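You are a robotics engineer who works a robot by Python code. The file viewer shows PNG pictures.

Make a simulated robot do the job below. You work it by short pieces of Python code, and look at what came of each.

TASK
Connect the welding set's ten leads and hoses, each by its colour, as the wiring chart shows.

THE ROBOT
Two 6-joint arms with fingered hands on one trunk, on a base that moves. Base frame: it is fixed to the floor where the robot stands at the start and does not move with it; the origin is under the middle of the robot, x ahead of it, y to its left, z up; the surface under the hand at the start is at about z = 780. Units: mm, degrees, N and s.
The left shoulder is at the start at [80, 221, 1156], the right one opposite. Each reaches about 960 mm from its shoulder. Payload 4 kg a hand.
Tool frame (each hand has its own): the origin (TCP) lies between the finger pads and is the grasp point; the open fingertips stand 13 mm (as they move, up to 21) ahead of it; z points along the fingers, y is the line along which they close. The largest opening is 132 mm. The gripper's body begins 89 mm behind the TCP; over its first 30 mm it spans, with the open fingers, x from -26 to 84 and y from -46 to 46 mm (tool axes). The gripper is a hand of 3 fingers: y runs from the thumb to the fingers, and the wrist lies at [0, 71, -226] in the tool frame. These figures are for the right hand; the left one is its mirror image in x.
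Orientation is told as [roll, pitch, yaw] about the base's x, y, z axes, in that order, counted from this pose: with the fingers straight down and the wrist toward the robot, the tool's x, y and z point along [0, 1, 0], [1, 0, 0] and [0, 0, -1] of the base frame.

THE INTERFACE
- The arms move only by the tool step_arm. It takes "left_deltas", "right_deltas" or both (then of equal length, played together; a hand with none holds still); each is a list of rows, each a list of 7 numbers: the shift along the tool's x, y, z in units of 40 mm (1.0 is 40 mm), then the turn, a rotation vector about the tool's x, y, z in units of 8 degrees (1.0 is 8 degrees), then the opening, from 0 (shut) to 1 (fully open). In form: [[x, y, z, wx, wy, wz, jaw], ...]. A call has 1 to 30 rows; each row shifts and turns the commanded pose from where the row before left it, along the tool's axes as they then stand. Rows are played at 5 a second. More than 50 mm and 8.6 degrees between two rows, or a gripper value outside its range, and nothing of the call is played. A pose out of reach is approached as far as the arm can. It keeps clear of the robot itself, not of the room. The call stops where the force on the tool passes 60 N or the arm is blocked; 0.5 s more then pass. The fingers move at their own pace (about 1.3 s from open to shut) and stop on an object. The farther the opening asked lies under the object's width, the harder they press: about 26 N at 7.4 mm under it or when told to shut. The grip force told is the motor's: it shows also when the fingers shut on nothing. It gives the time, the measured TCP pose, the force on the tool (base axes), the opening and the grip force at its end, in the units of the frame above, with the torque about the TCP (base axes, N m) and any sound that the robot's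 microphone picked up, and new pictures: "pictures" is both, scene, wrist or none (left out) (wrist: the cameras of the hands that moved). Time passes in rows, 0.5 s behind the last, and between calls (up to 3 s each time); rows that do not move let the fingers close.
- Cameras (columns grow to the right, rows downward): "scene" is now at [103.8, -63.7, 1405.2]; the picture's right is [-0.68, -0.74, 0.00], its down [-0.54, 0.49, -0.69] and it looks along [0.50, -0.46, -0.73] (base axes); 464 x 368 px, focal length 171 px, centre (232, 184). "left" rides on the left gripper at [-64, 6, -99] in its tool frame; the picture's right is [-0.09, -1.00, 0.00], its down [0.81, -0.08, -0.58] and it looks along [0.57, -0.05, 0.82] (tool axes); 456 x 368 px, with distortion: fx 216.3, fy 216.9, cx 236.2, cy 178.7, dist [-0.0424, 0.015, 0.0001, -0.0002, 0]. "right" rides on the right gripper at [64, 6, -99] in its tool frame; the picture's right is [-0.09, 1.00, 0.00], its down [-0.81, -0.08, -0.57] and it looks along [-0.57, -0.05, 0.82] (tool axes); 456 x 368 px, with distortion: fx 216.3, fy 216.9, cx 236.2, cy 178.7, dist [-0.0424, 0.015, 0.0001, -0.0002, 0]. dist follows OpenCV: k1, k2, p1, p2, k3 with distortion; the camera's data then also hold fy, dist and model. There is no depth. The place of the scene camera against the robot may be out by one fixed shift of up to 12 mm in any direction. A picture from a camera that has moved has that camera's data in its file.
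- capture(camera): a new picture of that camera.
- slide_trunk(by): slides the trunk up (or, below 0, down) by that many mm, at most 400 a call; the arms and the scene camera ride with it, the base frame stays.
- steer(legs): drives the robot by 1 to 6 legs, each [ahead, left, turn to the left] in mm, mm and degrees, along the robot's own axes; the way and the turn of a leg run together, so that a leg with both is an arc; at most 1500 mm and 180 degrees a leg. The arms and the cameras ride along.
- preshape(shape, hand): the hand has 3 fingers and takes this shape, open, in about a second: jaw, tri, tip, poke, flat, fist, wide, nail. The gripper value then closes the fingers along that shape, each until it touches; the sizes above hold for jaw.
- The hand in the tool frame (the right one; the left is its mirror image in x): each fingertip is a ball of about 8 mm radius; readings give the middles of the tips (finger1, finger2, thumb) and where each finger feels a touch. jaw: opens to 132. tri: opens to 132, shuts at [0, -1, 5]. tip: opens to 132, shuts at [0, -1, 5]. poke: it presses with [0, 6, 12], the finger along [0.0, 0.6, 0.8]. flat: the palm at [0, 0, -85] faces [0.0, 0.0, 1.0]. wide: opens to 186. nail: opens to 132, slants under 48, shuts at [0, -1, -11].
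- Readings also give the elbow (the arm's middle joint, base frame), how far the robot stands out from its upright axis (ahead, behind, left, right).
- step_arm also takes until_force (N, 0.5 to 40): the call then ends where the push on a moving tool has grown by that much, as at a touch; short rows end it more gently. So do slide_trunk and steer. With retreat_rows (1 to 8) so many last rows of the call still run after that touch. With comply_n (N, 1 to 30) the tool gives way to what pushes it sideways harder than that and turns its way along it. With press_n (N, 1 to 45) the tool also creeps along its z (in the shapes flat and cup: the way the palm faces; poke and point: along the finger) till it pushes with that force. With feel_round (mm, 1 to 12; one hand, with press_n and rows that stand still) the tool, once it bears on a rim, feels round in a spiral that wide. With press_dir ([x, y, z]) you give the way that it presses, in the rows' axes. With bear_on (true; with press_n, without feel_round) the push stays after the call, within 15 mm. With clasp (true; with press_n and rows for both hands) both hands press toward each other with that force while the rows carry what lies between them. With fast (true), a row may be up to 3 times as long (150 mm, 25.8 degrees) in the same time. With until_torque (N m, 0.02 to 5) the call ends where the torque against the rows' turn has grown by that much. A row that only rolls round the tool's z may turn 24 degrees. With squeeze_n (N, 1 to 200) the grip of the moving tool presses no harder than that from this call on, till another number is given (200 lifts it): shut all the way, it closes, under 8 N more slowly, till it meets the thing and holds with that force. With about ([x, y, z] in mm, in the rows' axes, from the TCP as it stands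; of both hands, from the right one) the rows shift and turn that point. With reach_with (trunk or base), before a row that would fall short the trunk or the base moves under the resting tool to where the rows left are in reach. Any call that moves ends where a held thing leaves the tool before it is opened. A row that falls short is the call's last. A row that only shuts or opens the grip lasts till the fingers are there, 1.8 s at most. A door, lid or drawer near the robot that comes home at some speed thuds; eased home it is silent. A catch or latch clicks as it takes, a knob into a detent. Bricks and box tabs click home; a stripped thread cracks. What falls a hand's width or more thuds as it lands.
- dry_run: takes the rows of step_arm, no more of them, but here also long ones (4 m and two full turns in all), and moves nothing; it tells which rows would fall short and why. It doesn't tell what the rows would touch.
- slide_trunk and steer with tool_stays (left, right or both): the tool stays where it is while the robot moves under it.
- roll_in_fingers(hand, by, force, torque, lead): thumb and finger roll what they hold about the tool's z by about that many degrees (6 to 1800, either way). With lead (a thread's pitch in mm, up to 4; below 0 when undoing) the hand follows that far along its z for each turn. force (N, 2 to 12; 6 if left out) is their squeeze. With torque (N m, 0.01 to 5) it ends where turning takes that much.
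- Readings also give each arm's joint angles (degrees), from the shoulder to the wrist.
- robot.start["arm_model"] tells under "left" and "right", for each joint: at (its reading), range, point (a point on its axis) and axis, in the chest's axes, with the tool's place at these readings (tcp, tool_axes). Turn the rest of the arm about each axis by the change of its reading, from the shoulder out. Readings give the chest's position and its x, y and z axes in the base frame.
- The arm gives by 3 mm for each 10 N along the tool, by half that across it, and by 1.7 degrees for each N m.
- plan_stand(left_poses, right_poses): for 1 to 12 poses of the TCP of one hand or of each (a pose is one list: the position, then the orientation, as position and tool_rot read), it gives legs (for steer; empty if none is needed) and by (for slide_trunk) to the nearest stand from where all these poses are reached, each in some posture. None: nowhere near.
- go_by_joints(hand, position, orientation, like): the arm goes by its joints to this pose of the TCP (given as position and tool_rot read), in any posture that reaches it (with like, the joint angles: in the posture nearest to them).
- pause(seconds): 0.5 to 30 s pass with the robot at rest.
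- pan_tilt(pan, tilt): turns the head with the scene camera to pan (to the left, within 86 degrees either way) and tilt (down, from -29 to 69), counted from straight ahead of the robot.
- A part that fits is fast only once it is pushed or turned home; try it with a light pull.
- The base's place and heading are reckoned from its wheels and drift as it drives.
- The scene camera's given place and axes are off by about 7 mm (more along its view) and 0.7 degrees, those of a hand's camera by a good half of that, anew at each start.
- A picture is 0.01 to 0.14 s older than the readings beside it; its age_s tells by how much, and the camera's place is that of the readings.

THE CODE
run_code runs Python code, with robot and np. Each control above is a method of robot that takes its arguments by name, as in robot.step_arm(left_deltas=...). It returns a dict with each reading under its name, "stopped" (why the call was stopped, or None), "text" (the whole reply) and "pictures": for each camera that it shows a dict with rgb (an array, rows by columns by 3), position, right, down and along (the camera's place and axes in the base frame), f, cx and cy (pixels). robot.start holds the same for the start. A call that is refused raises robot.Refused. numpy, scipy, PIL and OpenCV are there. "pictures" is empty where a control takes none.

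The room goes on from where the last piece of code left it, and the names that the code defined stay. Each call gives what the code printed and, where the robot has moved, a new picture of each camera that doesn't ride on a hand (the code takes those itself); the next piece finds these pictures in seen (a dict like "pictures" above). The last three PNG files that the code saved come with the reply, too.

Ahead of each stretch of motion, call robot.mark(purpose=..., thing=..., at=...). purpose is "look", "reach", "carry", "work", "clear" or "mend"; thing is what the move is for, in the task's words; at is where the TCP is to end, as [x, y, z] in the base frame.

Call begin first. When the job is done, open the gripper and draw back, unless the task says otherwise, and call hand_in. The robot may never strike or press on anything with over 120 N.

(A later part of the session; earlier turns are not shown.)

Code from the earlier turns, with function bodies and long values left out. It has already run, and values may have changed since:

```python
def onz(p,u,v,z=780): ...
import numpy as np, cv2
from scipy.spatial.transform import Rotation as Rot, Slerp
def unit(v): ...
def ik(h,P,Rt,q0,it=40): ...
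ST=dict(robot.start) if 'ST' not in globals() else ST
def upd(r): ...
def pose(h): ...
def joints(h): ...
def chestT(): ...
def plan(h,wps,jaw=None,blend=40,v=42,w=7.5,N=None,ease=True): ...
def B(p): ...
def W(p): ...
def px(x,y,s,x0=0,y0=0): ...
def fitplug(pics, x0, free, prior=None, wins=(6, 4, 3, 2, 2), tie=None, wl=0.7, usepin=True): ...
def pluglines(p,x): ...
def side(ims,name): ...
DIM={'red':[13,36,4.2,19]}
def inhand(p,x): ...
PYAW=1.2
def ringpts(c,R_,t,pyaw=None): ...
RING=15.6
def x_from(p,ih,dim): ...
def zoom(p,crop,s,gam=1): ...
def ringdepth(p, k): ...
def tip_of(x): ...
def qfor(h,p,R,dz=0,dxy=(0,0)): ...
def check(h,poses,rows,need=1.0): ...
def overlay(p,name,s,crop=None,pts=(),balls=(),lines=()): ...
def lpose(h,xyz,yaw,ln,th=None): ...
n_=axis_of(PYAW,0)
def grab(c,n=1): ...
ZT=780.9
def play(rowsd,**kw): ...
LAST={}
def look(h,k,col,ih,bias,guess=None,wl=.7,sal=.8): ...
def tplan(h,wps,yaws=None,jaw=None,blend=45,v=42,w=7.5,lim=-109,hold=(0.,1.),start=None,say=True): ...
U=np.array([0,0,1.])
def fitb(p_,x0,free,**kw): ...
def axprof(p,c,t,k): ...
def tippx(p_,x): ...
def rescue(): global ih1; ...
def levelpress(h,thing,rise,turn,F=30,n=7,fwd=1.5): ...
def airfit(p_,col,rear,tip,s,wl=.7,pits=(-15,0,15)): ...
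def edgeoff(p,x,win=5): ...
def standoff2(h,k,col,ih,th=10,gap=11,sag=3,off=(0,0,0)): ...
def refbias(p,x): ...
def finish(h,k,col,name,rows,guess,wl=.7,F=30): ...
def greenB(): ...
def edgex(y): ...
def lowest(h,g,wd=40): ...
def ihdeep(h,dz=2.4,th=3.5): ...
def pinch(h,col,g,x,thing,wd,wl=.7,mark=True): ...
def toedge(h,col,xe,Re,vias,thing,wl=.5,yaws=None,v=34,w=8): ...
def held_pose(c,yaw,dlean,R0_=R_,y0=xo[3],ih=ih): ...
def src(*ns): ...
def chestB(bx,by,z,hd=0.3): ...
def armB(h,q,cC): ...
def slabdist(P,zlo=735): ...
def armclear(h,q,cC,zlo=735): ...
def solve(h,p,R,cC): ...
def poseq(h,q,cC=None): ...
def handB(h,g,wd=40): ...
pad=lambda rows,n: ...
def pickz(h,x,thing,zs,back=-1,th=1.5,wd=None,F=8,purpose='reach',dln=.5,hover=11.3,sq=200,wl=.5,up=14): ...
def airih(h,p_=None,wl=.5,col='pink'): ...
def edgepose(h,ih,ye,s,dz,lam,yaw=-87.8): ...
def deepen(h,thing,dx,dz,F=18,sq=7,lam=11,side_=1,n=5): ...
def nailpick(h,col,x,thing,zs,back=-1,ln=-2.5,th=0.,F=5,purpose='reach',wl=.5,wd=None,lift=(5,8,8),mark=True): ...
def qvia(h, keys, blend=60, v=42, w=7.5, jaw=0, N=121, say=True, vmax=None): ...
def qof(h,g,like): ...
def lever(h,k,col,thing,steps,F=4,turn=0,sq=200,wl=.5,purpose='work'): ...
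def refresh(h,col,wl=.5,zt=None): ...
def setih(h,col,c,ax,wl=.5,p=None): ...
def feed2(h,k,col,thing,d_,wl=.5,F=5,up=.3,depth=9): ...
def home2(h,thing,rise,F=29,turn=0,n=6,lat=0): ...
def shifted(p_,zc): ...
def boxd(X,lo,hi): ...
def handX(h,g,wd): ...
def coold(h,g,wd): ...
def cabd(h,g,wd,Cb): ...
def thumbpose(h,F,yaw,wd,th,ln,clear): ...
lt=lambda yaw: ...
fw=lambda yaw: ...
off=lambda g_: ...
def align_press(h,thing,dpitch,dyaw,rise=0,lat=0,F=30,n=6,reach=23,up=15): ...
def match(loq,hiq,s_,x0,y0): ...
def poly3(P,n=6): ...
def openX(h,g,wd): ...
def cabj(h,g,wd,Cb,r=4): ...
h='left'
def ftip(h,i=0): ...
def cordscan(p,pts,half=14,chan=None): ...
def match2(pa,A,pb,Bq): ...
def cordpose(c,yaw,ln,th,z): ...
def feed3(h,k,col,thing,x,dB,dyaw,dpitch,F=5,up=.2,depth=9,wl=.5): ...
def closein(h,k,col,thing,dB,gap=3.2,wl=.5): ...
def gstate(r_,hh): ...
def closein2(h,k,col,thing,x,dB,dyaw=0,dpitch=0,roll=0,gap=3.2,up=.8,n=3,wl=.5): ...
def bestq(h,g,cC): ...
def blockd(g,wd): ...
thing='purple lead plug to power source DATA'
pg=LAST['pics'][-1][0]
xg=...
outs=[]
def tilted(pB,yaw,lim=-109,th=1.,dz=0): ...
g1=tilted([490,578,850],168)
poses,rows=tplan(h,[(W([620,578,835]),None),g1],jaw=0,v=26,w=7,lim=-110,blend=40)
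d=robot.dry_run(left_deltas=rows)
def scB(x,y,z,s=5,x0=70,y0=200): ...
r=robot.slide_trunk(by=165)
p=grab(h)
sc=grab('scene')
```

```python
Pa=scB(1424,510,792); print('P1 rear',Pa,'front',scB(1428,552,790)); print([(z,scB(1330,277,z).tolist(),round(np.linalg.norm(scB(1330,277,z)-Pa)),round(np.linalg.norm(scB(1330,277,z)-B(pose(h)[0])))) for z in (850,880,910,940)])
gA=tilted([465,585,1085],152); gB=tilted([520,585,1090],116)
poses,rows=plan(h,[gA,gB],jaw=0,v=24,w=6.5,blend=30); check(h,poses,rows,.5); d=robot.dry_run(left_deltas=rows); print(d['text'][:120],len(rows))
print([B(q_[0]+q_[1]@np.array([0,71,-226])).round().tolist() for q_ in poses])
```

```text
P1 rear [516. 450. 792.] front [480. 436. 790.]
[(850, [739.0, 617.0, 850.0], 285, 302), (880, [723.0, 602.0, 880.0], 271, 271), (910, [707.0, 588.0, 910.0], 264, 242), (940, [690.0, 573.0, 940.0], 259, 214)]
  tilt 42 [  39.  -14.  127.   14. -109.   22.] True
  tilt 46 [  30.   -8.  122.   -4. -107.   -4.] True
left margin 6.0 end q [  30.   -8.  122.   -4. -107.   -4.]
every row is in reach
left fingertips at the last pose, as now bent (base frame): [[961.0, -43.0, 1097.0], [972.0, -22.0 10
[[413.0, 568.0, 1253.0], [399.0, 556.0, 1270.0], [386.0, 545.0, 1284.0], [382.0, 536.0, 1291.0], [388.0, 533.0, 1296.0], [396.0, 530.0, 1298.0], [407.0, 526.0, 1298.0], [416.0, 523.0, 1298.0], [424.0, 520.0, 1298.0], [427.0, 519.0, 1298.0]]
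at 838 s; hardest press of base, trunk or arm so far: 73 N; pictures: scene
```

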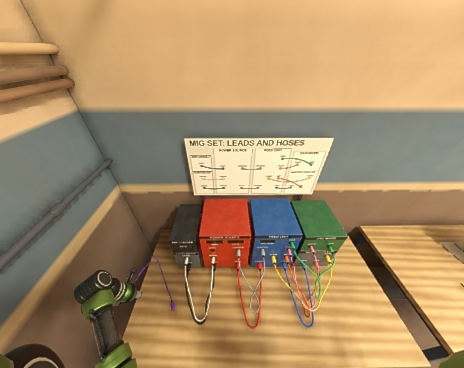

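```python
r=play({h:rows[:6]}); print(r['stopped'],gstate(r,h),B(r['left_position']))
p=grab(h); sc=grab('scene'); side([overlay(p,None,2),zoom(sc,(70,200,250,368),5,.8)],'a.png')
```

```text
t 839.6 stopped: None {}
  left [936.2, 2.2, 1087.9] [-9.3, -42.9, -5.0] F [0.2, 0.5, -1.3] M [0.04, 0.01, 0.02] w 16.9 g 25.9 q [  35.9  -11.5  125.3    6.7 -109.3   11. ]
  >> left_touch: [[-11.7, 9.3, 4.0], [10.7, 8.7, 4.6], [0.5, -11.0, 4.3]]
  >> left joints allow a turn about the tool's z of: [150.0, -110.0]
  >> hardest press of base, trunk or arm so far: 73 N
  >> stops so far: 2
None w 16.9 g -1 tipz [4.  4.  3.1] dz [0.  0.6 1.2] dx [-0.3 -2.2  0.6] Fz -1.3 z 1088 [ 487.   586.1 1087.9]
at 841 s; hardest press of base, trunk or arm so far: 73 N; pictures: scene, a.png
```

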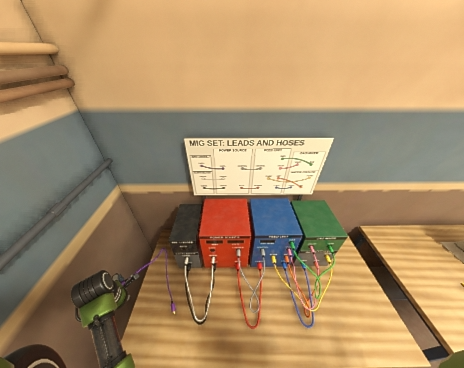

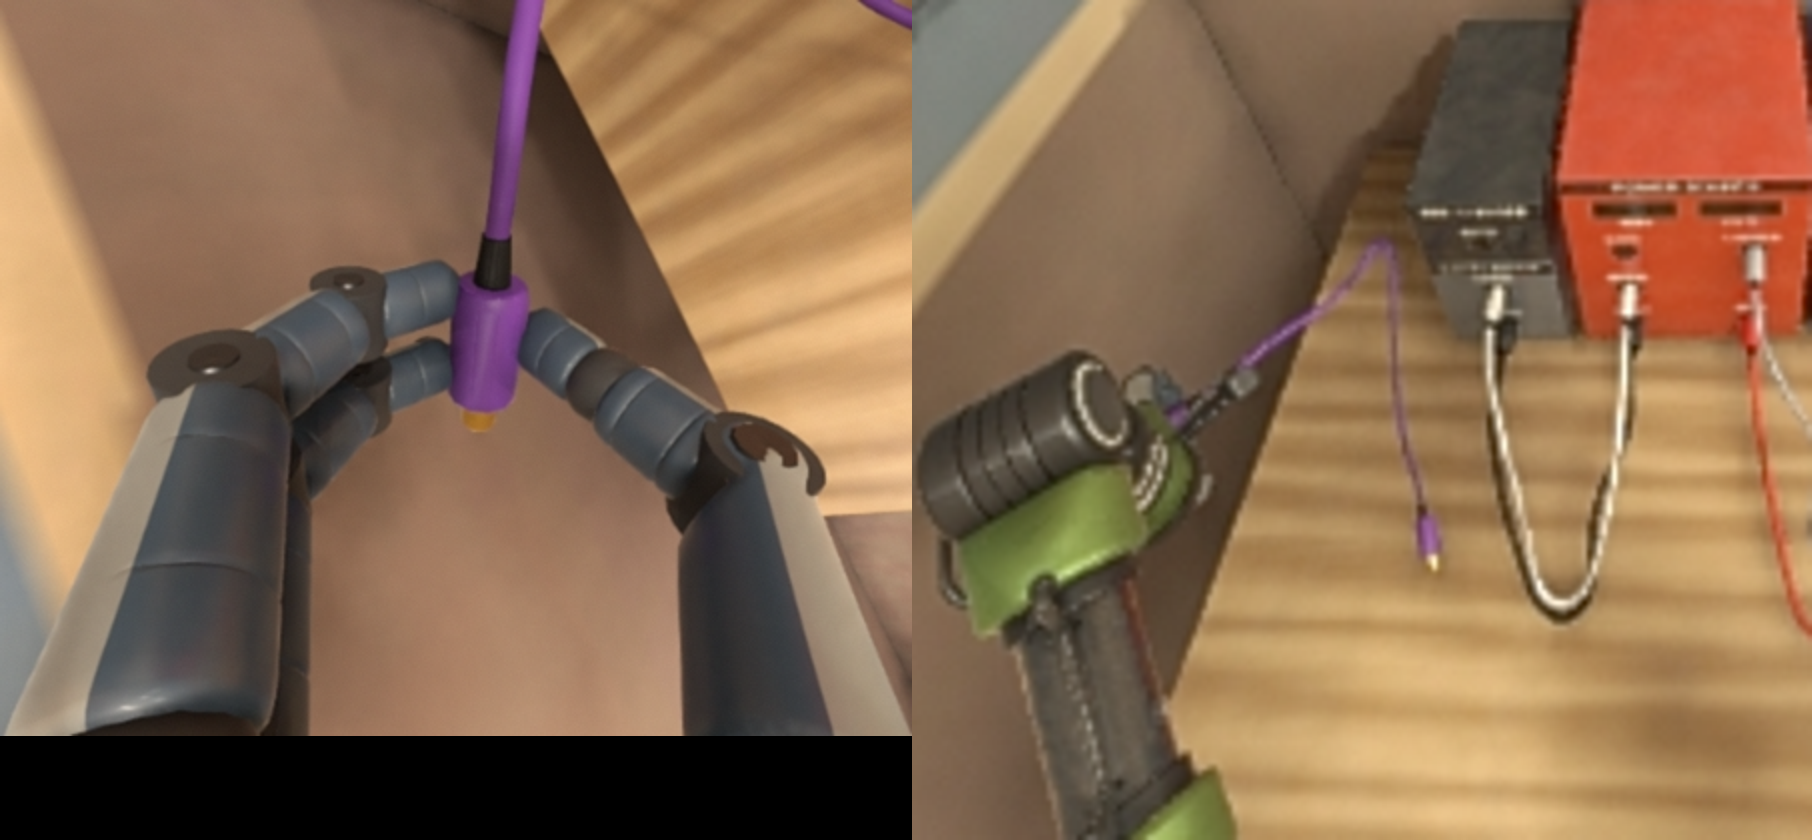

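```python
Pa=scB(1425,515,794); print('P1 rear',Pa,'front',scB(1433,560,790)); print([(z,scB(1385,242,z).tolist(),round(np.linalg.norm(scB(1385,242,z)-Pa)),round(np.linalg.norm(scB(1385,242,z)-B(pose(h)[0])))) for z in (890,920,950,980)])
gA=tilted([465,580,1100],122); gB=tilted([490,565,1105],92)
poses,rows=plan(h,[gA,gB],jaw=0,v=24,w=6.5,blend=30); check(h,poses,rows,.5); d=robot.dry_run(left_deltas=rows); print(d['text'][:120],len(rows))
```

```text
P1 rear [510. 447. 794.] front [473. 429. 790.]
[(890, [763.0, 548.0, 890.0], 289, 343), (920, [745.0, 535.0, 920.0], 281, 313), (950, [727.0, 522.0, 950.0], 278, 285), (980, [710.0, 509.0, 980.0], 280, 260)]
  tilt 46 [  34.  -15.  130.   -3. -108.   -2.] True
  tilt 44 [  27.  -13.  129.  -17. -108.  -24.] True
left margin 5.7 end q [  27.  -13.  129.  -17. -108.  -24.]
every row is in reach
left fingertips at the last pose, as now bent (base frame): [[921.0, -32.0, 1106.0], [938.0, -17.0 8
at 841 s; hardest press of base, trunk or arm so far: 73 N; pictures: scene
```

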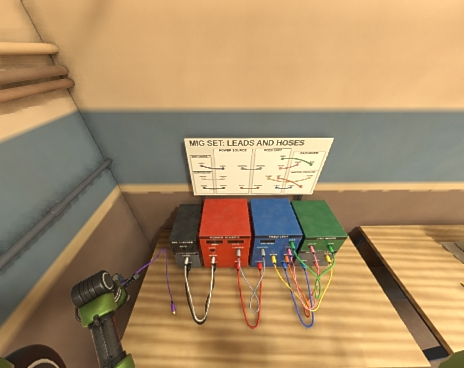

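```python
gA=tilted([450,582,1105],126); gB=tilted([478,565,1110],94)
poses,rows=plan(h,[gA,gB],jaw=0,v=22,w=6,blend=30); check(h,poses,rows,.5)
r=play({h:rows}); print(r['stopped'],gstate(r,h),B(r['left_position']))
p=grab(h); sc=grab('scene'); side([overlay(p,None,2),zoom(sc,(70,200,250,368),5,.8)],'a.png')
```

```text
tilt 48 [  36.  -18.  132.   -1. -106.   -0.] True
  tilt 44 [  28.  -14.  131.  -17. -109.  -24.] True
left margin 6.3 end q [  28.  -14.  131.  -17. -109.  -24.]
t 844.1 stopped: None {}
  left [915.3, -4.2, 1108.9] [22.3, -39.5, -59.3] F [-0.7, 0.2, -2.1] M [0.04, -0.01, -0.01] w 16.9 g 26.2 q [  27.6  -14.4  130.5  -16.7 -108.7  -23.3]
  >> left_touch: [[-11.6, 9.3, 4.2], [11.1, 7.2, 4.4], [0.2, -11.3, 4.0]]
  >> left joints allow a turn about the tool's z of: [90.0, -140.0]
  >> hardest press of base, trunk or arm so far: 73 N
  >> stops so far: 2
None w 16.9 g -1 tipz [4.  4.3 3.1] dz [0.2 0.1 0.9] dx [-0.2 -1.   0.3] Fz -2.1 z 1109 [ 480.6  565.2 1108.9]
at 845 s; hardest press of base, trunk or arm so far: 73 N; pictures: scene, a.png
```

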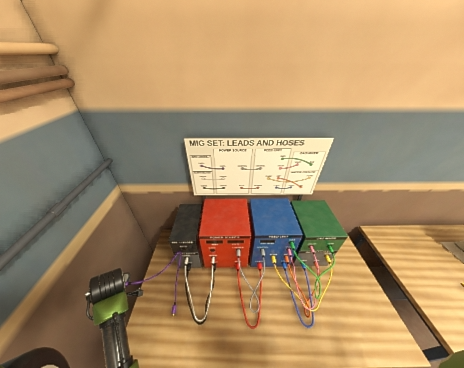

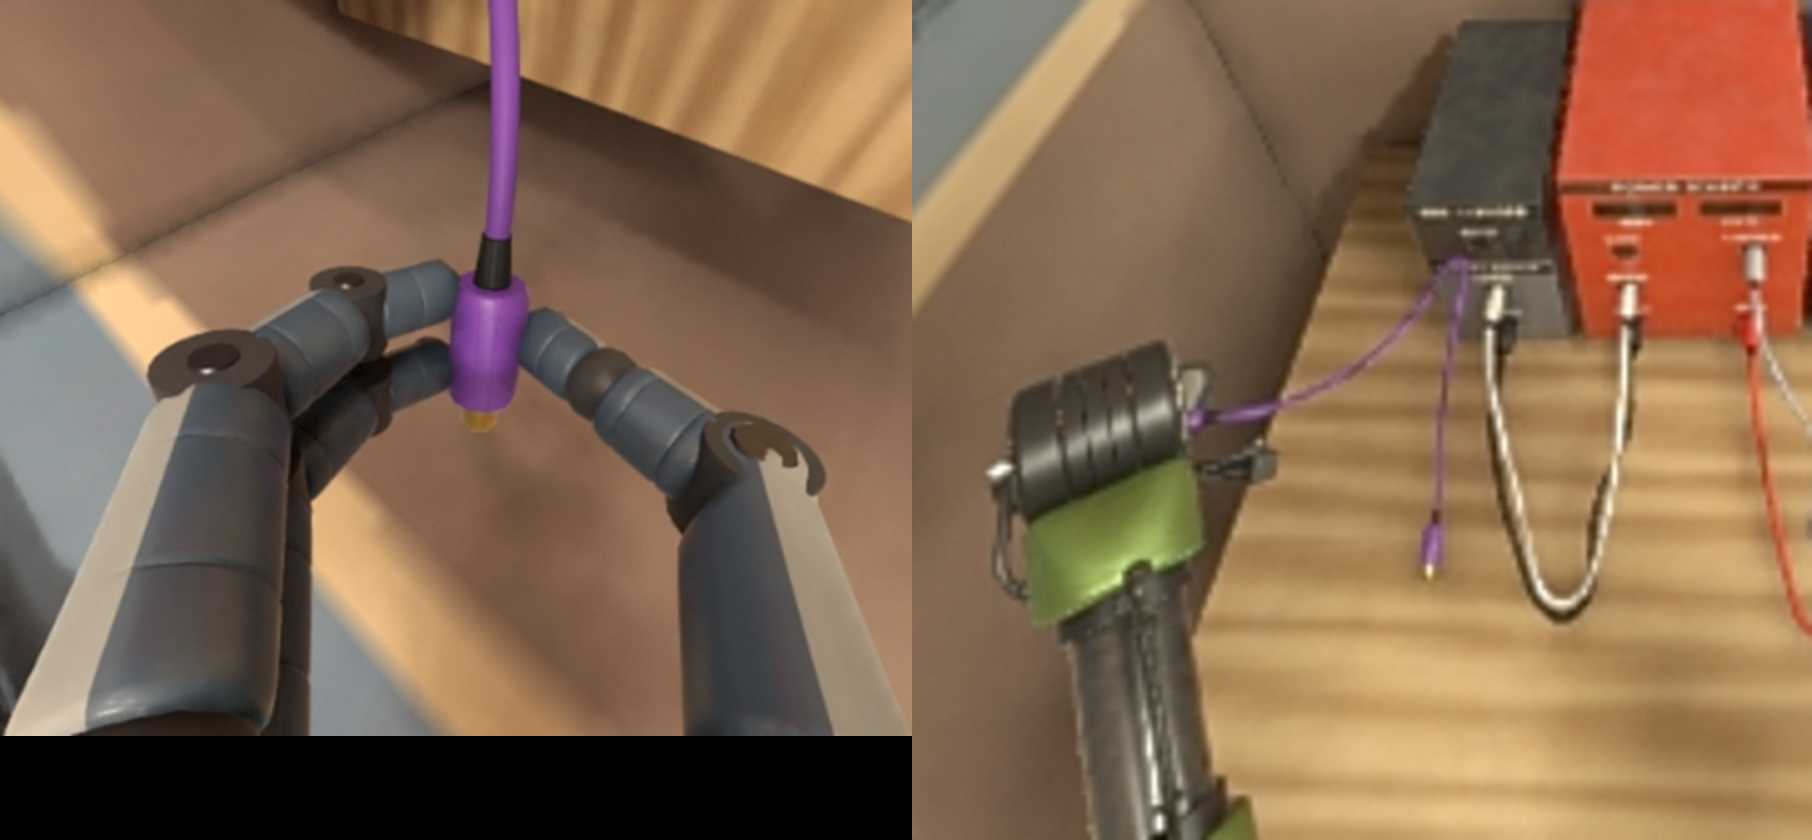

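```python
gA=tilted([520,560,1108],62); gB=tilted([575,530,1095],32)
poses,rows=plan(h,[gA,gB],jaw=0,v=22,w=6,blend=30); check(h,poses,rows,.5); d=robot.dry_run(left_deltas=rows); print(d['text'][:60],len(rows),min(blockd(q_,18) for q_ in poses))
r=play({h:rows}); print(r['stopped'],gstate(r,h),B(r['left_position']))
p=grab(h); sc=grab('scene'); side([overlay(p,None,2),zoom(sc,(70,200,250,368),5,.8)],'a.png')
```

```text
tilt 34 [  21.   -6.  123.  -32. -109.  -52.] True
  tilt 16 [  13.    6.  110.  -40. -108.  -81.] True
left margin 5.3 end q [  13.    6.  110.  -40. -108.  -81.]
every row is in reach
left fingertips at the last pose, as n 13 106
t 852.0 stopped: None {}
  left [938.2, -102.1, 1094.7] [16.2, -4.9, -115.1] F [0.2, 0.0, -1.2] M [-0.02, -0.02, -0.03] w 17.2 g 25.9 q [  13.3    5.2  110.7  -40.4 -108.4  -82. ]
  >> left_touch: [[-12.0, 8.9, 4.4], [10.5, 9.5, 3.3], [-0.1, -10.9, 3.1]]
  >> left joints allow a turn about the tool's z of: [90.0, -10.0]
  >> hardest press of base, trunk or arm so far: 73 N
  >> stops so far: 2
None w 17.2 g -1 tipz [4.  4.6 3.1] dz [ 0.4 -1.3  0. ] dx [-0.6 -1.2  0. ] Fz -1.2 z 1095 [ 574.6  529.4 1094.7]
at 853 s; hardest press of base, trunk or arm so far: 73 N; pictures: scene, a.png
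```

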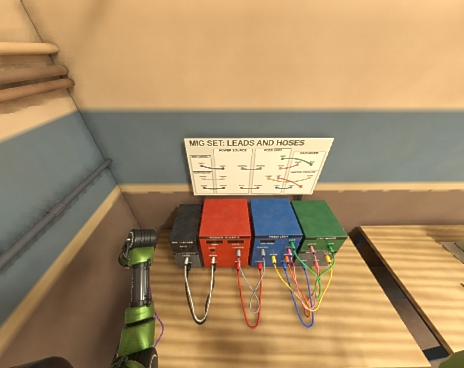

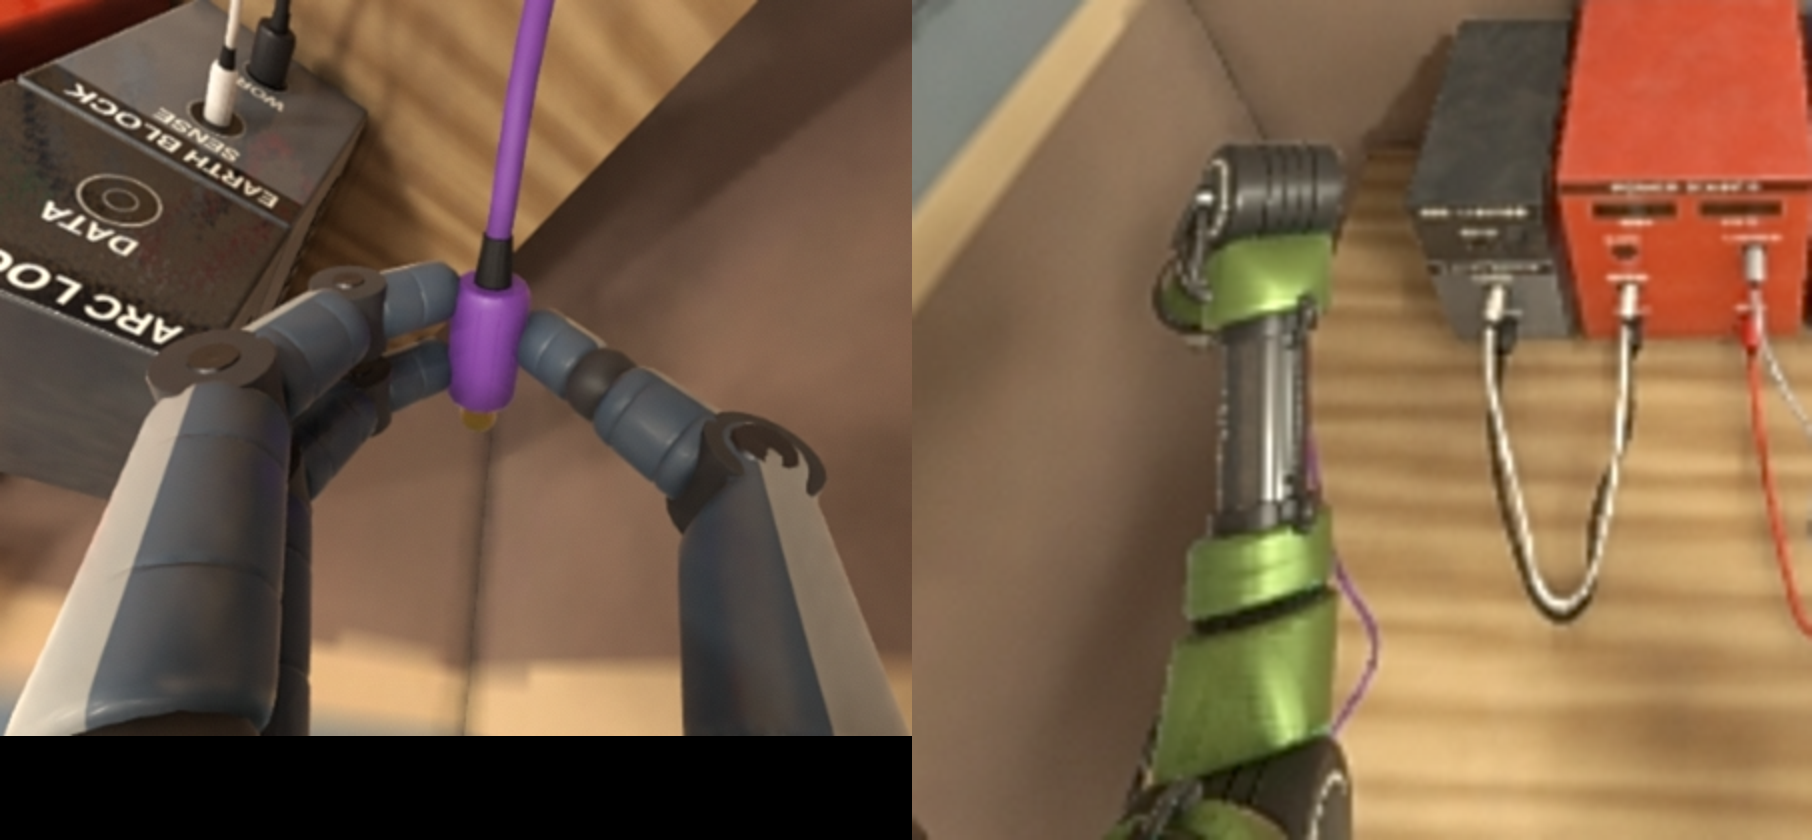

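```python
zoom(sc,(90,290,200,368),10,.7).save('a.png')
for z in (785,830,880): print(z,[scB(x,y,z).tolist() for x,y in [(1312,460),(1338,565),(1378,650),(1335,735)]])
print(B(ST['left_elbow']),B(sc['position']))
r=robot.pause(seconds=.5) if False else None
```

```text
785 [[563.0, 589.0, 785.0], [469.0, 525.0, 785.0], [403.0, 463.0, 785.0], [343.0, 482.0, 785.0]]
830 [[548.0, 569.0, 830.0], [457.0, 509.0, 830.0], [395.0, 449.0, 830.0], [338.0, 467.0, 830.0]]
880 [[531.0, 548.0, 880.0], [445.0, 490.0, 880.0], [385.0, 433.0, 880.0], [331.0, 451.0, 880.0]]
[ 231.5  374.3 1203. ] [ 207.8  137.2 1838.5]
at 853 s; hardest press of base, trunk or arm so far: 73 N; pictures: a.png
```

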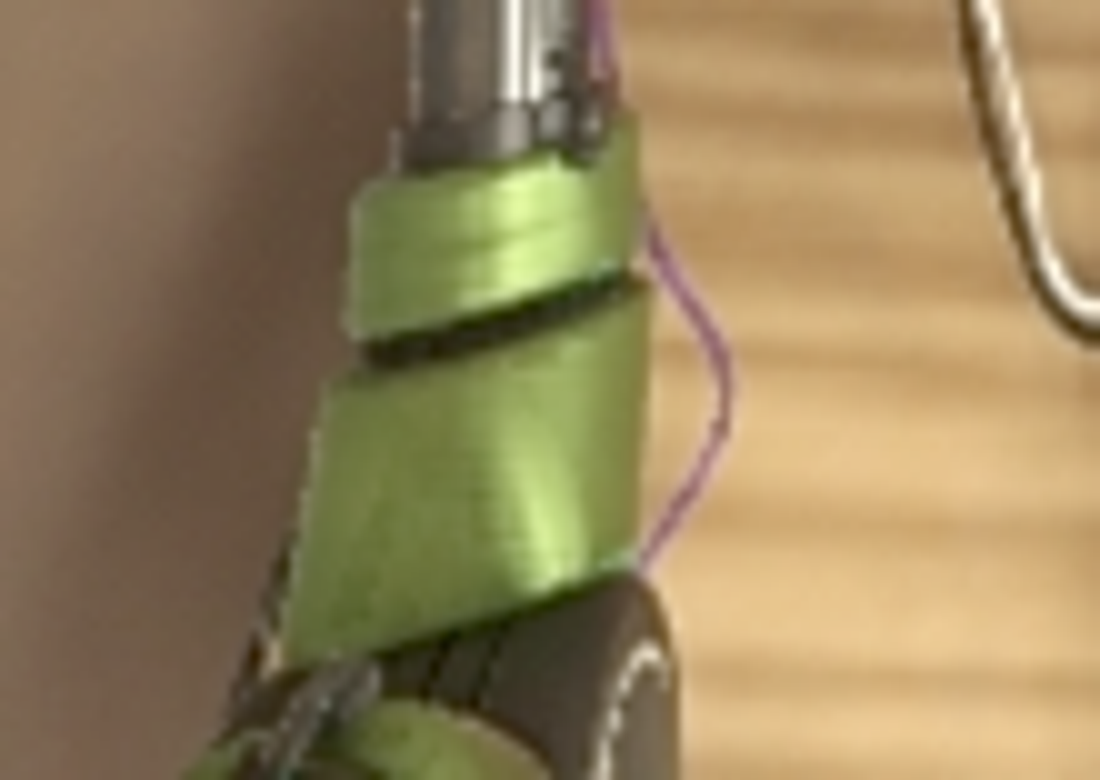

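```python
gA=tilted([760,555,1170],18)
poses,rows=tplan(h,[(W([660,545,1135]),None),gA],jaw=0,v=22,w=6,lim=-110); check(h,poses,rows,.5); d=robot.dry_run(left_deltas=rows); print(d['text'][:60],len(rows),min(blockd(q_,18) for q_ in poses))
robot.mark(purpose='mend',thing='purple lead',at=gA[0].round().tolist())
r=play({h:rows}); print(r['stopped'],gstate(r,h),B(r['left_position']),r.get('heard'))
p=grab(h); sc=grab('scene'); side([overlay(p,None,2),zoom(sc,(70,200,250,368),5,.8)],'a.png')
```

```text
tilt 0 [  11.   45.   61.  -42. -106.  -96.] True
  max tilt 2 left margin 5.3 end q [  11.   45.   61.  -42. -106.  -96.]
every row is in reach
left fingertips at the last pose, as n 11 82
t 857.0 stopped: None {}
  left [1065.2, -240.1, 1171.6] [1.2, -0.2, -128.0] F [-0.1, -0.4, 0.2] M [-0.05, 0.02, 0.02] w 17.2 g 26.4 q [  11.5   44.5   63.2  -41.8 -106.4  -96.1]
  >> left_touch: [[-11.6, 8.8, 4.4], [10.2, 8.9, 3.4], [-0.4, -11.0, 4.4]]
  >> left joints allow a turn about the tool's z of: [80.0, -20.0]
  >> hardest press of base, trunk or arm so far: 73 N
  >> stops so far: 2
None w 17.2 g -1 tipz [4.  4.6 3.1] dz [ 0.4 -1.2  1.3] dx [-0.2 -1.5 -0.3] Fz 0.2 z 1172 [ 760.   557.5 1171.6] None
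at 857 s; hardest press of base, trunk or arm so far: 73 N; pictures: scene, a.png
```

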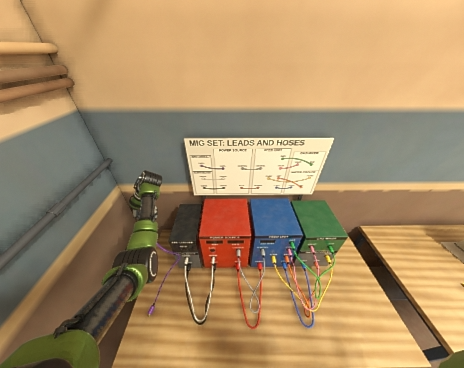

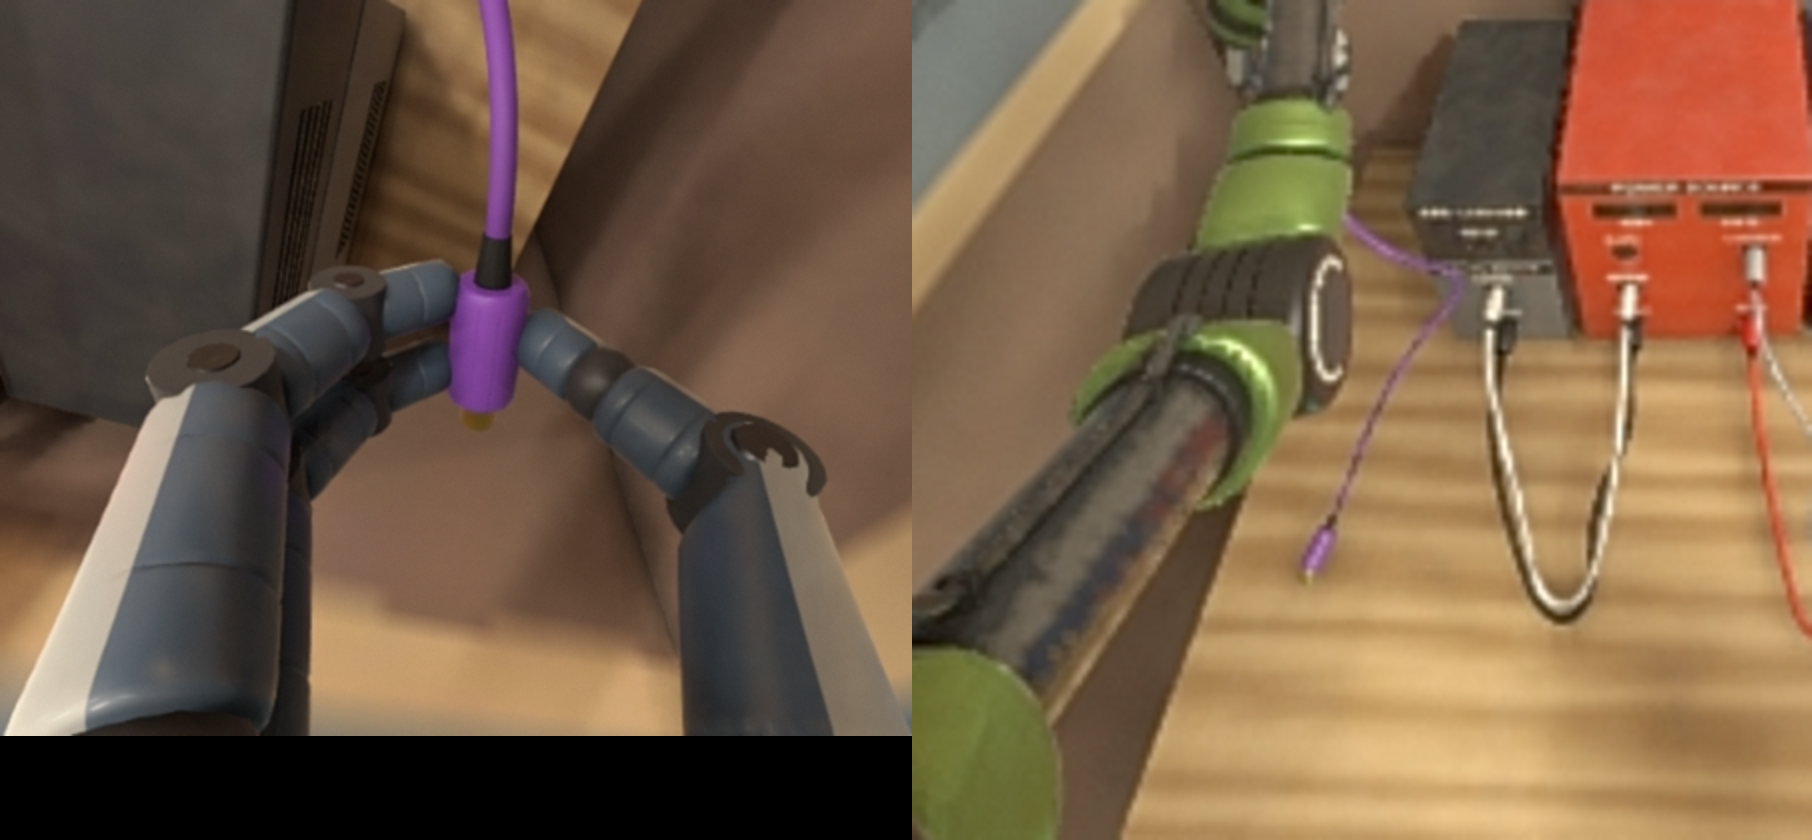

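```python
print('P1',scB(1328,530,795),scB(1310,575,790))
k='pDATA'; x,ih1,e=airih(h,p,wl=.3,col='purple')
g,ihg=standoff2(h,k,'purple',LAST['ih'],th=5,gap=11,sag=2,off=(0,-1,0)); print(B(g[0]),qfor(h,*g))
poses,rows=tplan(h,[(W([685,410,1150]),None),(W([630,285,1060]),None),(g[0]-n_*38+14*U,None),g],jaw=0,v=28,w=6,lim=-110,blend=[70,60,20]); check(h,poses,rows,.5)
def unitd(g,wd):
    X,R_=openX(h,g,wd); out=[]
    for lo,hi in (([697,318,770],[1000,470,1064]),([702,40,770],[1000,312,1106])): out.append((np.linalg.norm(np.maximum(np.maximum(np.array(lo)-X,X-np.array(hi)),0),axis=1)-R_).min())
    return round(float(min(out)))
print([(B(q_[0]).round().tolist(),unitd(q_,18)) for q_ in poses])
robot.mark(purpose='carry',thing=thing,at=g[0].round().tolist())
i0=[i for i,q_ in enumerate(poses) if B(q_[0])[1]<310][0]
r=play({h:rows[:i0+1]}); print(r['stopped'],gstate(r,h),B(r['left_position']),r.get('heard'))
p=grab(h); sc=grab('scene'); side([overlay(p,None,2),zoom(sc,(70,200,250,368),5,.8)],'a.png')
```

```text
P1 [496. 543. 795.] [459. 548. 790.]
  held [ 759.5  559.7 1166.4   17.7   10.5] err 0.63 tip [ 789.4  569.2 1172.2] in hand [ 0.3 -2.1  4.2] dpitch 9.4 res [-0.   0.  -0.  -0.2  0.5]
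[661.  242.4 980.6] (13.8, array([ -22.,   22.,   70.,  -39., -101.,  -71.]))
  max tilt 12 left margin 5.1 end q [ -22.   22.   70.  -39. -101.  -71.]
[([753.0, 545.0, 1169.0], 106), ([741.0, 521.0, 1165.0], 92), ([728.0, 496.0, 1162.0], 84), ([716.0, 471.0, 1158.0], 80), ([704.0, 446.0, 1154.0], 75), ([692.0, 422.0, 1146.0], 68), ([681.0, 399.0, 1137.0], 62), ([670.0, 376.0, 1124.0], 43), ([660.0, 354.0, 1110.0], 27), ([651.0, 333.0, 1094.0], 28), ([642.0, 312.0, 1078.0], 37), ([634.0, 292.0, 1061.0], 45), ([629.0, 273.0, 1041.0], 52), ([626.0, 257.0, 1018.0], 55), ([630.0, 243.0, 995.0], 51), ([651.0, 242.0, 984.0], 31), ([661.0, 242.0, 981.0], 20)]
t 860.2 stopped: None {}
  left [773.2, -287.6, 1062.1] [11.4, -2.8, -141.5] F [0.2, -0.8, 0.0] M [0.0, -0.02, 0.0] w 17.2 g 26.0 q [ -17.5   12.4   96.3  -40.9 -109.1  -77.7]
  >> left_touch: [[-12.2, 9.2, 4.5], [11.5, 9.3, 4.1], [0.1, -9.6, 4.0]]
  >> left joints allow a turn about the tool's z of: [90.0, -10.0]
  >> hardest press of base, trunk or arm so far: 73 N
  >> stops so far: 2
None w 17.2 g -1 tipz [4.  4.8 3.1] dz [ 0.5 -0.7  0.9] dx [-0.8 -0.2  0.2] Fz 0.0 z 1062 [ 636.1  288.9 1062.1] None
at 860 s; hardest press of base, trunk or arm so far: 73 N; pictures: scene, a.png
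```

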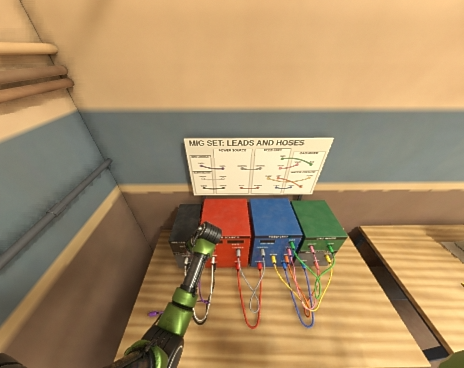

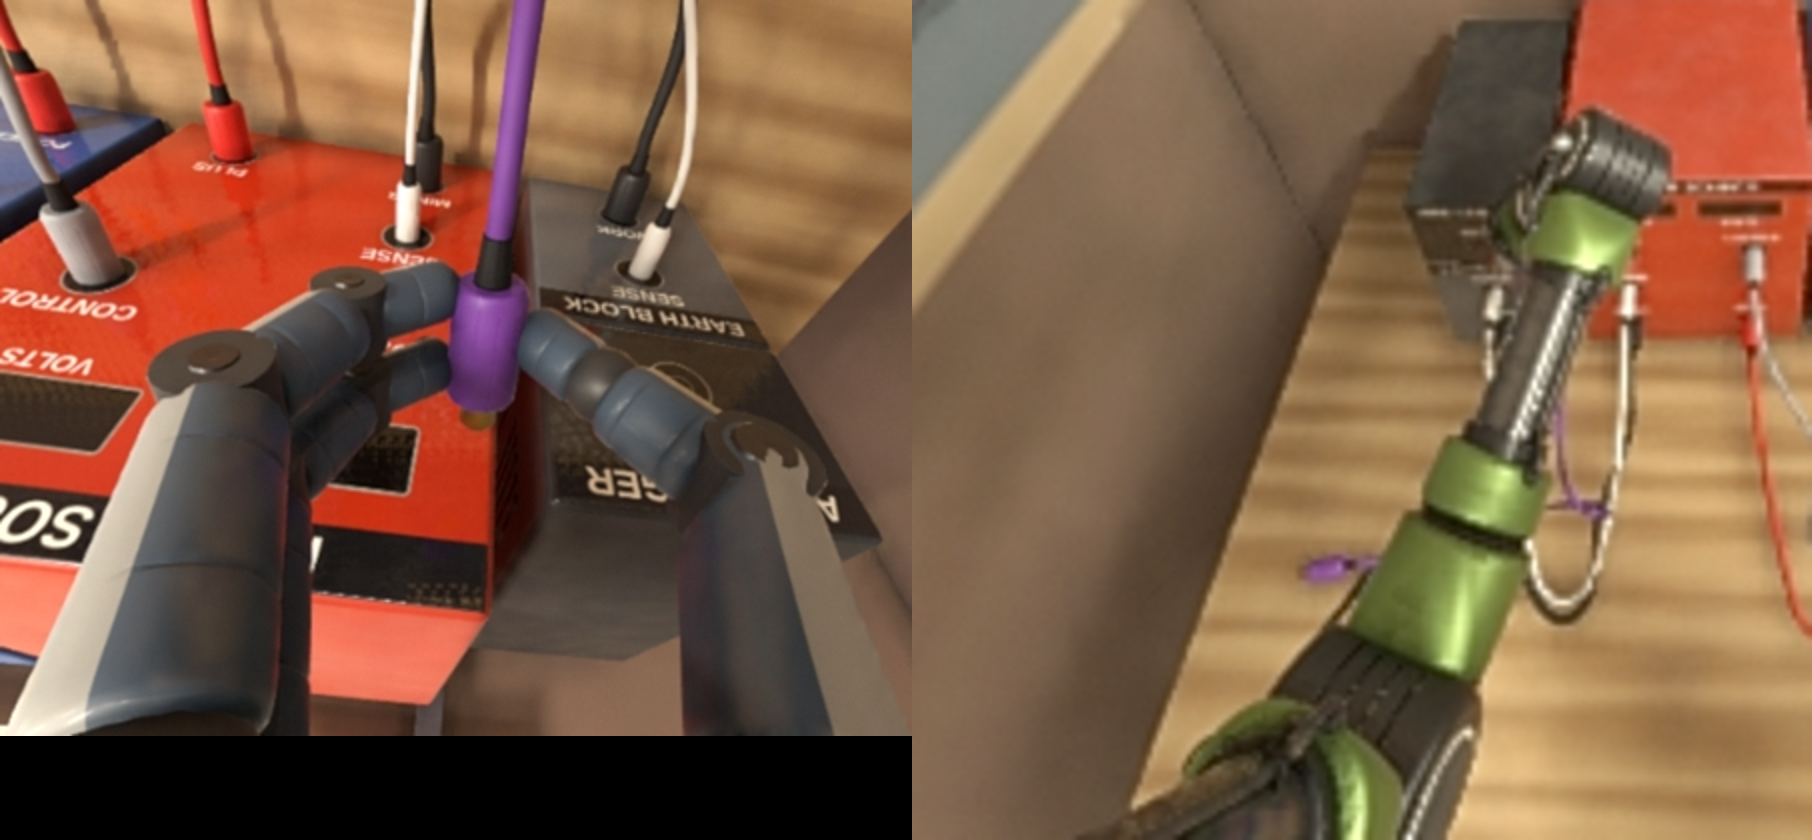

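```python
r=play({h:rows[i0+1:]}); print(r['stopped'],gstate(r,h),B(r['left_position']))
p=grab(h,2)
for wl in (.3,.6):
    x0=x_from(p,LAST['ih'],DIM['purple']); xf,e=fitplug([p],x0,range(5),wins=(4,3,2,2),prior={2:.25},wl=wl); print(wl,inhand(p,xf)[0],inhand(p,xf)[1]*100,xf[:5],'%.2f'%e,tip_of(xf))
sc_,f=ringdepth(p,k); print(sc_,f['err'],f['n'])
sc=grab('scene'); side([overlay(p,None,7,(195,125,280,255),lines=pluglines(p,xf)+[ringpts(sc_,RING,np.linspace(0,6.3,40))]),zoom(p,(195,125,280,255),7,.6),zoom(sc,(110,230,230,368),6,.8)],'a.png')
```

```text
t 861.8 stopped: None {}
  left [744.3, -335.7, 979.9] [4.8, 0.5, -145.4] F [-0.5, -0.6, -0.7] M [-0.01, -0.01, -0.01] w 17.2 g 26.1 q [ -22.2   21.5   69.8  -39.6 -101.8  -70.6]
  >> left_touch: [[-11.8, 9.1, 4.4], [11.0, 8.5, 3.9], [0.6, -10.0, 3.9]]
  >> left joints allow a turn about the tool's z of: [100.0, -30.0]
  >> hardest press of base, trunk or arm so far: 73 N
  >> stops so far: 2
None w 17.2 g -1 tipz [4.  4.8 3.1] dz [ 0.4 -0.9  0.8] dx [-0.4 -0.7  0.7] Fz -0.7 z 980 [659.8 238.  979.9]
0.3 [-0.1 -2.2  3. ] [100.   -1.   -2.2] [659.4 240.6 977.5   1.1   6. ] 0.16 [691.1 241.2 980.9]
0.6 [-0.3 -2.1  2.9] [100.   -1.1  -2.4] [659.2 240.5 977.6   1.1   6.1] 0.14 [690.9 241.2 981. ]
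[705.3 246.8 980.5] 0.10036902043860971 80
at 862 s; hardest press of base, trunk or arm so far: 73 N; pictures: scene, a.png
```

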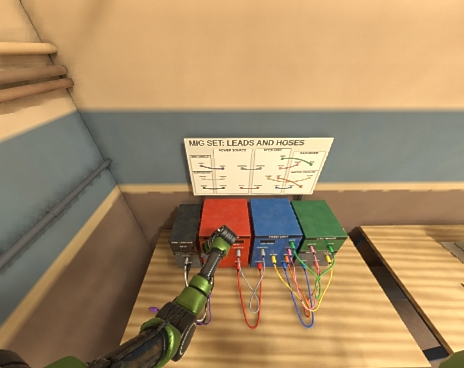

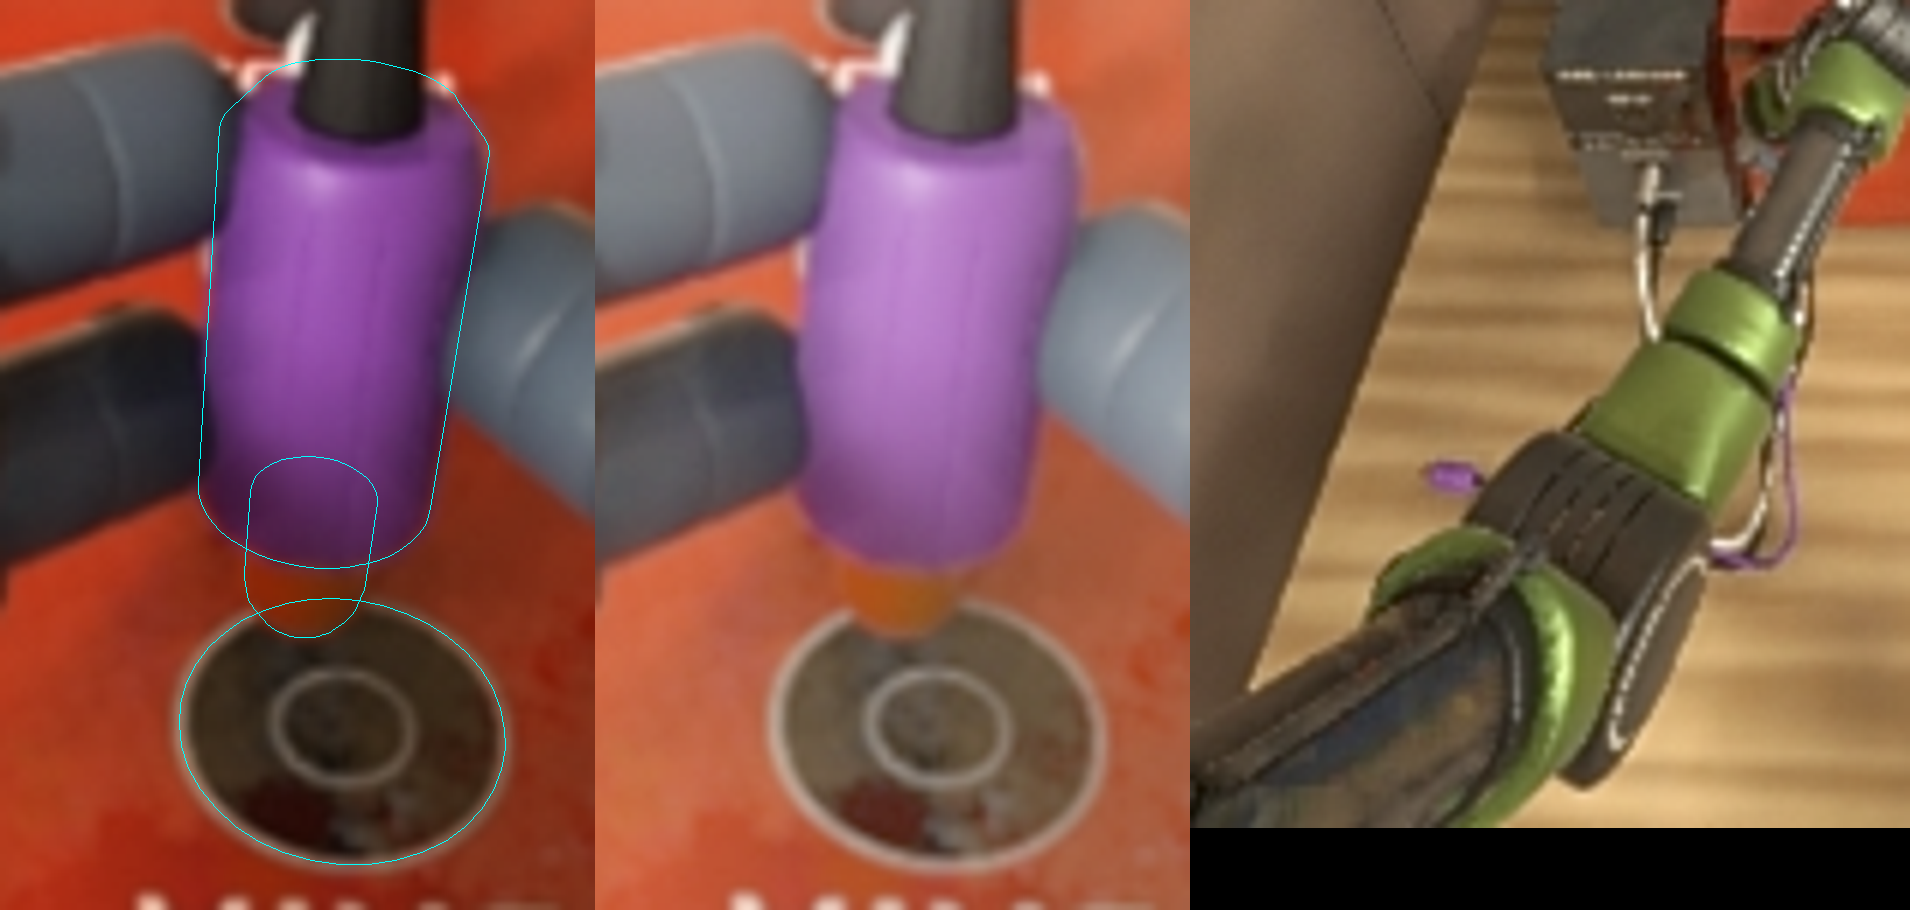

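```python
LAST['ih']=LAST['ih1']=inhand(p,xf); LAST['bias']=refbias(p,xf)
o=look(h,k,'purple',LAST['ih'],LAST['bias'],LAST['ih1'],.6); assert o[5]
o=closein2(h,k,'purple',thing,o[1],o[4],dyaw=PYAW-o[1][3],dpitch=-2.5,gap=3.5,up=.8,wl=.6); assert o[5]
r,o=feed2(h,k,'purple',thing,o[4],wl=.6,F=5,up=.8,depth=8); print(gstate(r,h))
```

```text
bias [2.1 1.5]
  held [659.  240.7 977.8   1.2   6.3] err 0.18 tip [690.7 241.4 981.3] in hand [-0.2 -2.2  3. ] dpitch 0.2 res [ 0.   0.   0.1 -0.4  0. ]
  socket [705.1 247.  980.8] ring err 0.09 n 80 to go [14.4  5.6 -0.6]
left margin 13.1 end q [ -21.   25.   64.  -39. -102.  -71.]
  wrist [ 662.9  171.  1207.9]
t 863.0 stopped: None {}
  left [757.1, -342.1, 982.3] [2.3, 0.1, -144.3] F [-0.4, 0.1, -0.2] M [0.0, -0.04, -0.03] w 17.2 g 25.9 q [ -20.6   24.8   65.1  -38.5 -102.   -71.5]
  >> left_touch: [[-12.2, 8.9, 3.5], [11.3, 8.5, 3.2], [0.8, -9.9, 4.6]]
  >> left joints allow a turn about the tool's z of: [90.0, -30.0]
  >> hardest press of base, trunk or arm so far: 73 N
  >> stops so far: 2
w 17.2 g -1 tipz [4.  4.8 3.1] dz [-0.5 -1.6  1.5] dx [-0.8 -0.4  0.9] Fz -0.2 z 982
  held [671.9 247.3 979.1   2.    4.4] err 0.22 tip [703.7 248.4 981.5] in hand [-0.2 -2.1  2.9] dpitch 0.7 res [ 0.   0.   0.1 -0.5  0. ]
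  socket [706.2 247.6 980.2] ring err 0.08 n 72 to go [ 2.5 -0.8 -1.3]
t 864.6 stopped: stopped in row 5 (left hand): the force on the tool changed by as much as was asked; the commanded pose now lies on the row's line, as far along as the tool got {}
  left [759.5, -345.4, 981.0] [2.4, 0.2, -144.3] F [-1.2, 1.5, 0.7] M [-0.01, -0.06, 0.01] w 17.2 g 26.1 q [ -20.5   25.7   63.4  -38.5 -101.3  -71.1]
  >> left_touch: [[-11.5, 8.8, 3.8], [10.7, 8.7, 3.3], [-0.4, -10.3, 3.8]]
  >> left joints allow a turn about the tool's z of: [90.0, -30.0]
  >> hardest press of base, trunk or arm so far: 73 N
  >> stops so far: 2
  >> stopped in row 5 (left hand): the force on the tool changed by as much as was asked; the commanded pose now lies on the row's line, as far along as the tool got
  went [ 4.3  0.  -0.9] F [-1.9 -0.2  0.7] M [ 4.4 -4.2  1. ]
  t 864.6 width 17.2 tips [[-11.4, 13.9, 4.0], [11.7, 14.3, 4.8], [-0.1, -16.2, 3.1]] touch [[-11.5, 8.8, 3.8], [10.7, 8.7, 3.3], [-0.4, -10.3, 3.8]] F [-1.9 -0.2  0.7] M [ 4. -4.  1.]
  held [675.8 247.6 977.5   1.6   5.5] err 0.36 tip [707.5 248.5 980.5] in hand [-0.2 -2.1  2.9] dpitch 1.8 res [ 0.   0.   0.1 -0.4  0.1]
  socket [705.8 248.  980.5] ring err 0.09 n 70 to go [-1.7 -0.5 -0. ]
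w 17.2 g -1 tipz [4.  4.8 3.1] dz [-0.2 -1.5  0.7] dx [-0.1 -1.  -0.3] Fz 0.7 z 981
at 865 s; hardest press of base, trunk or arm so far: 73 N; pictures: scene, a.png
```

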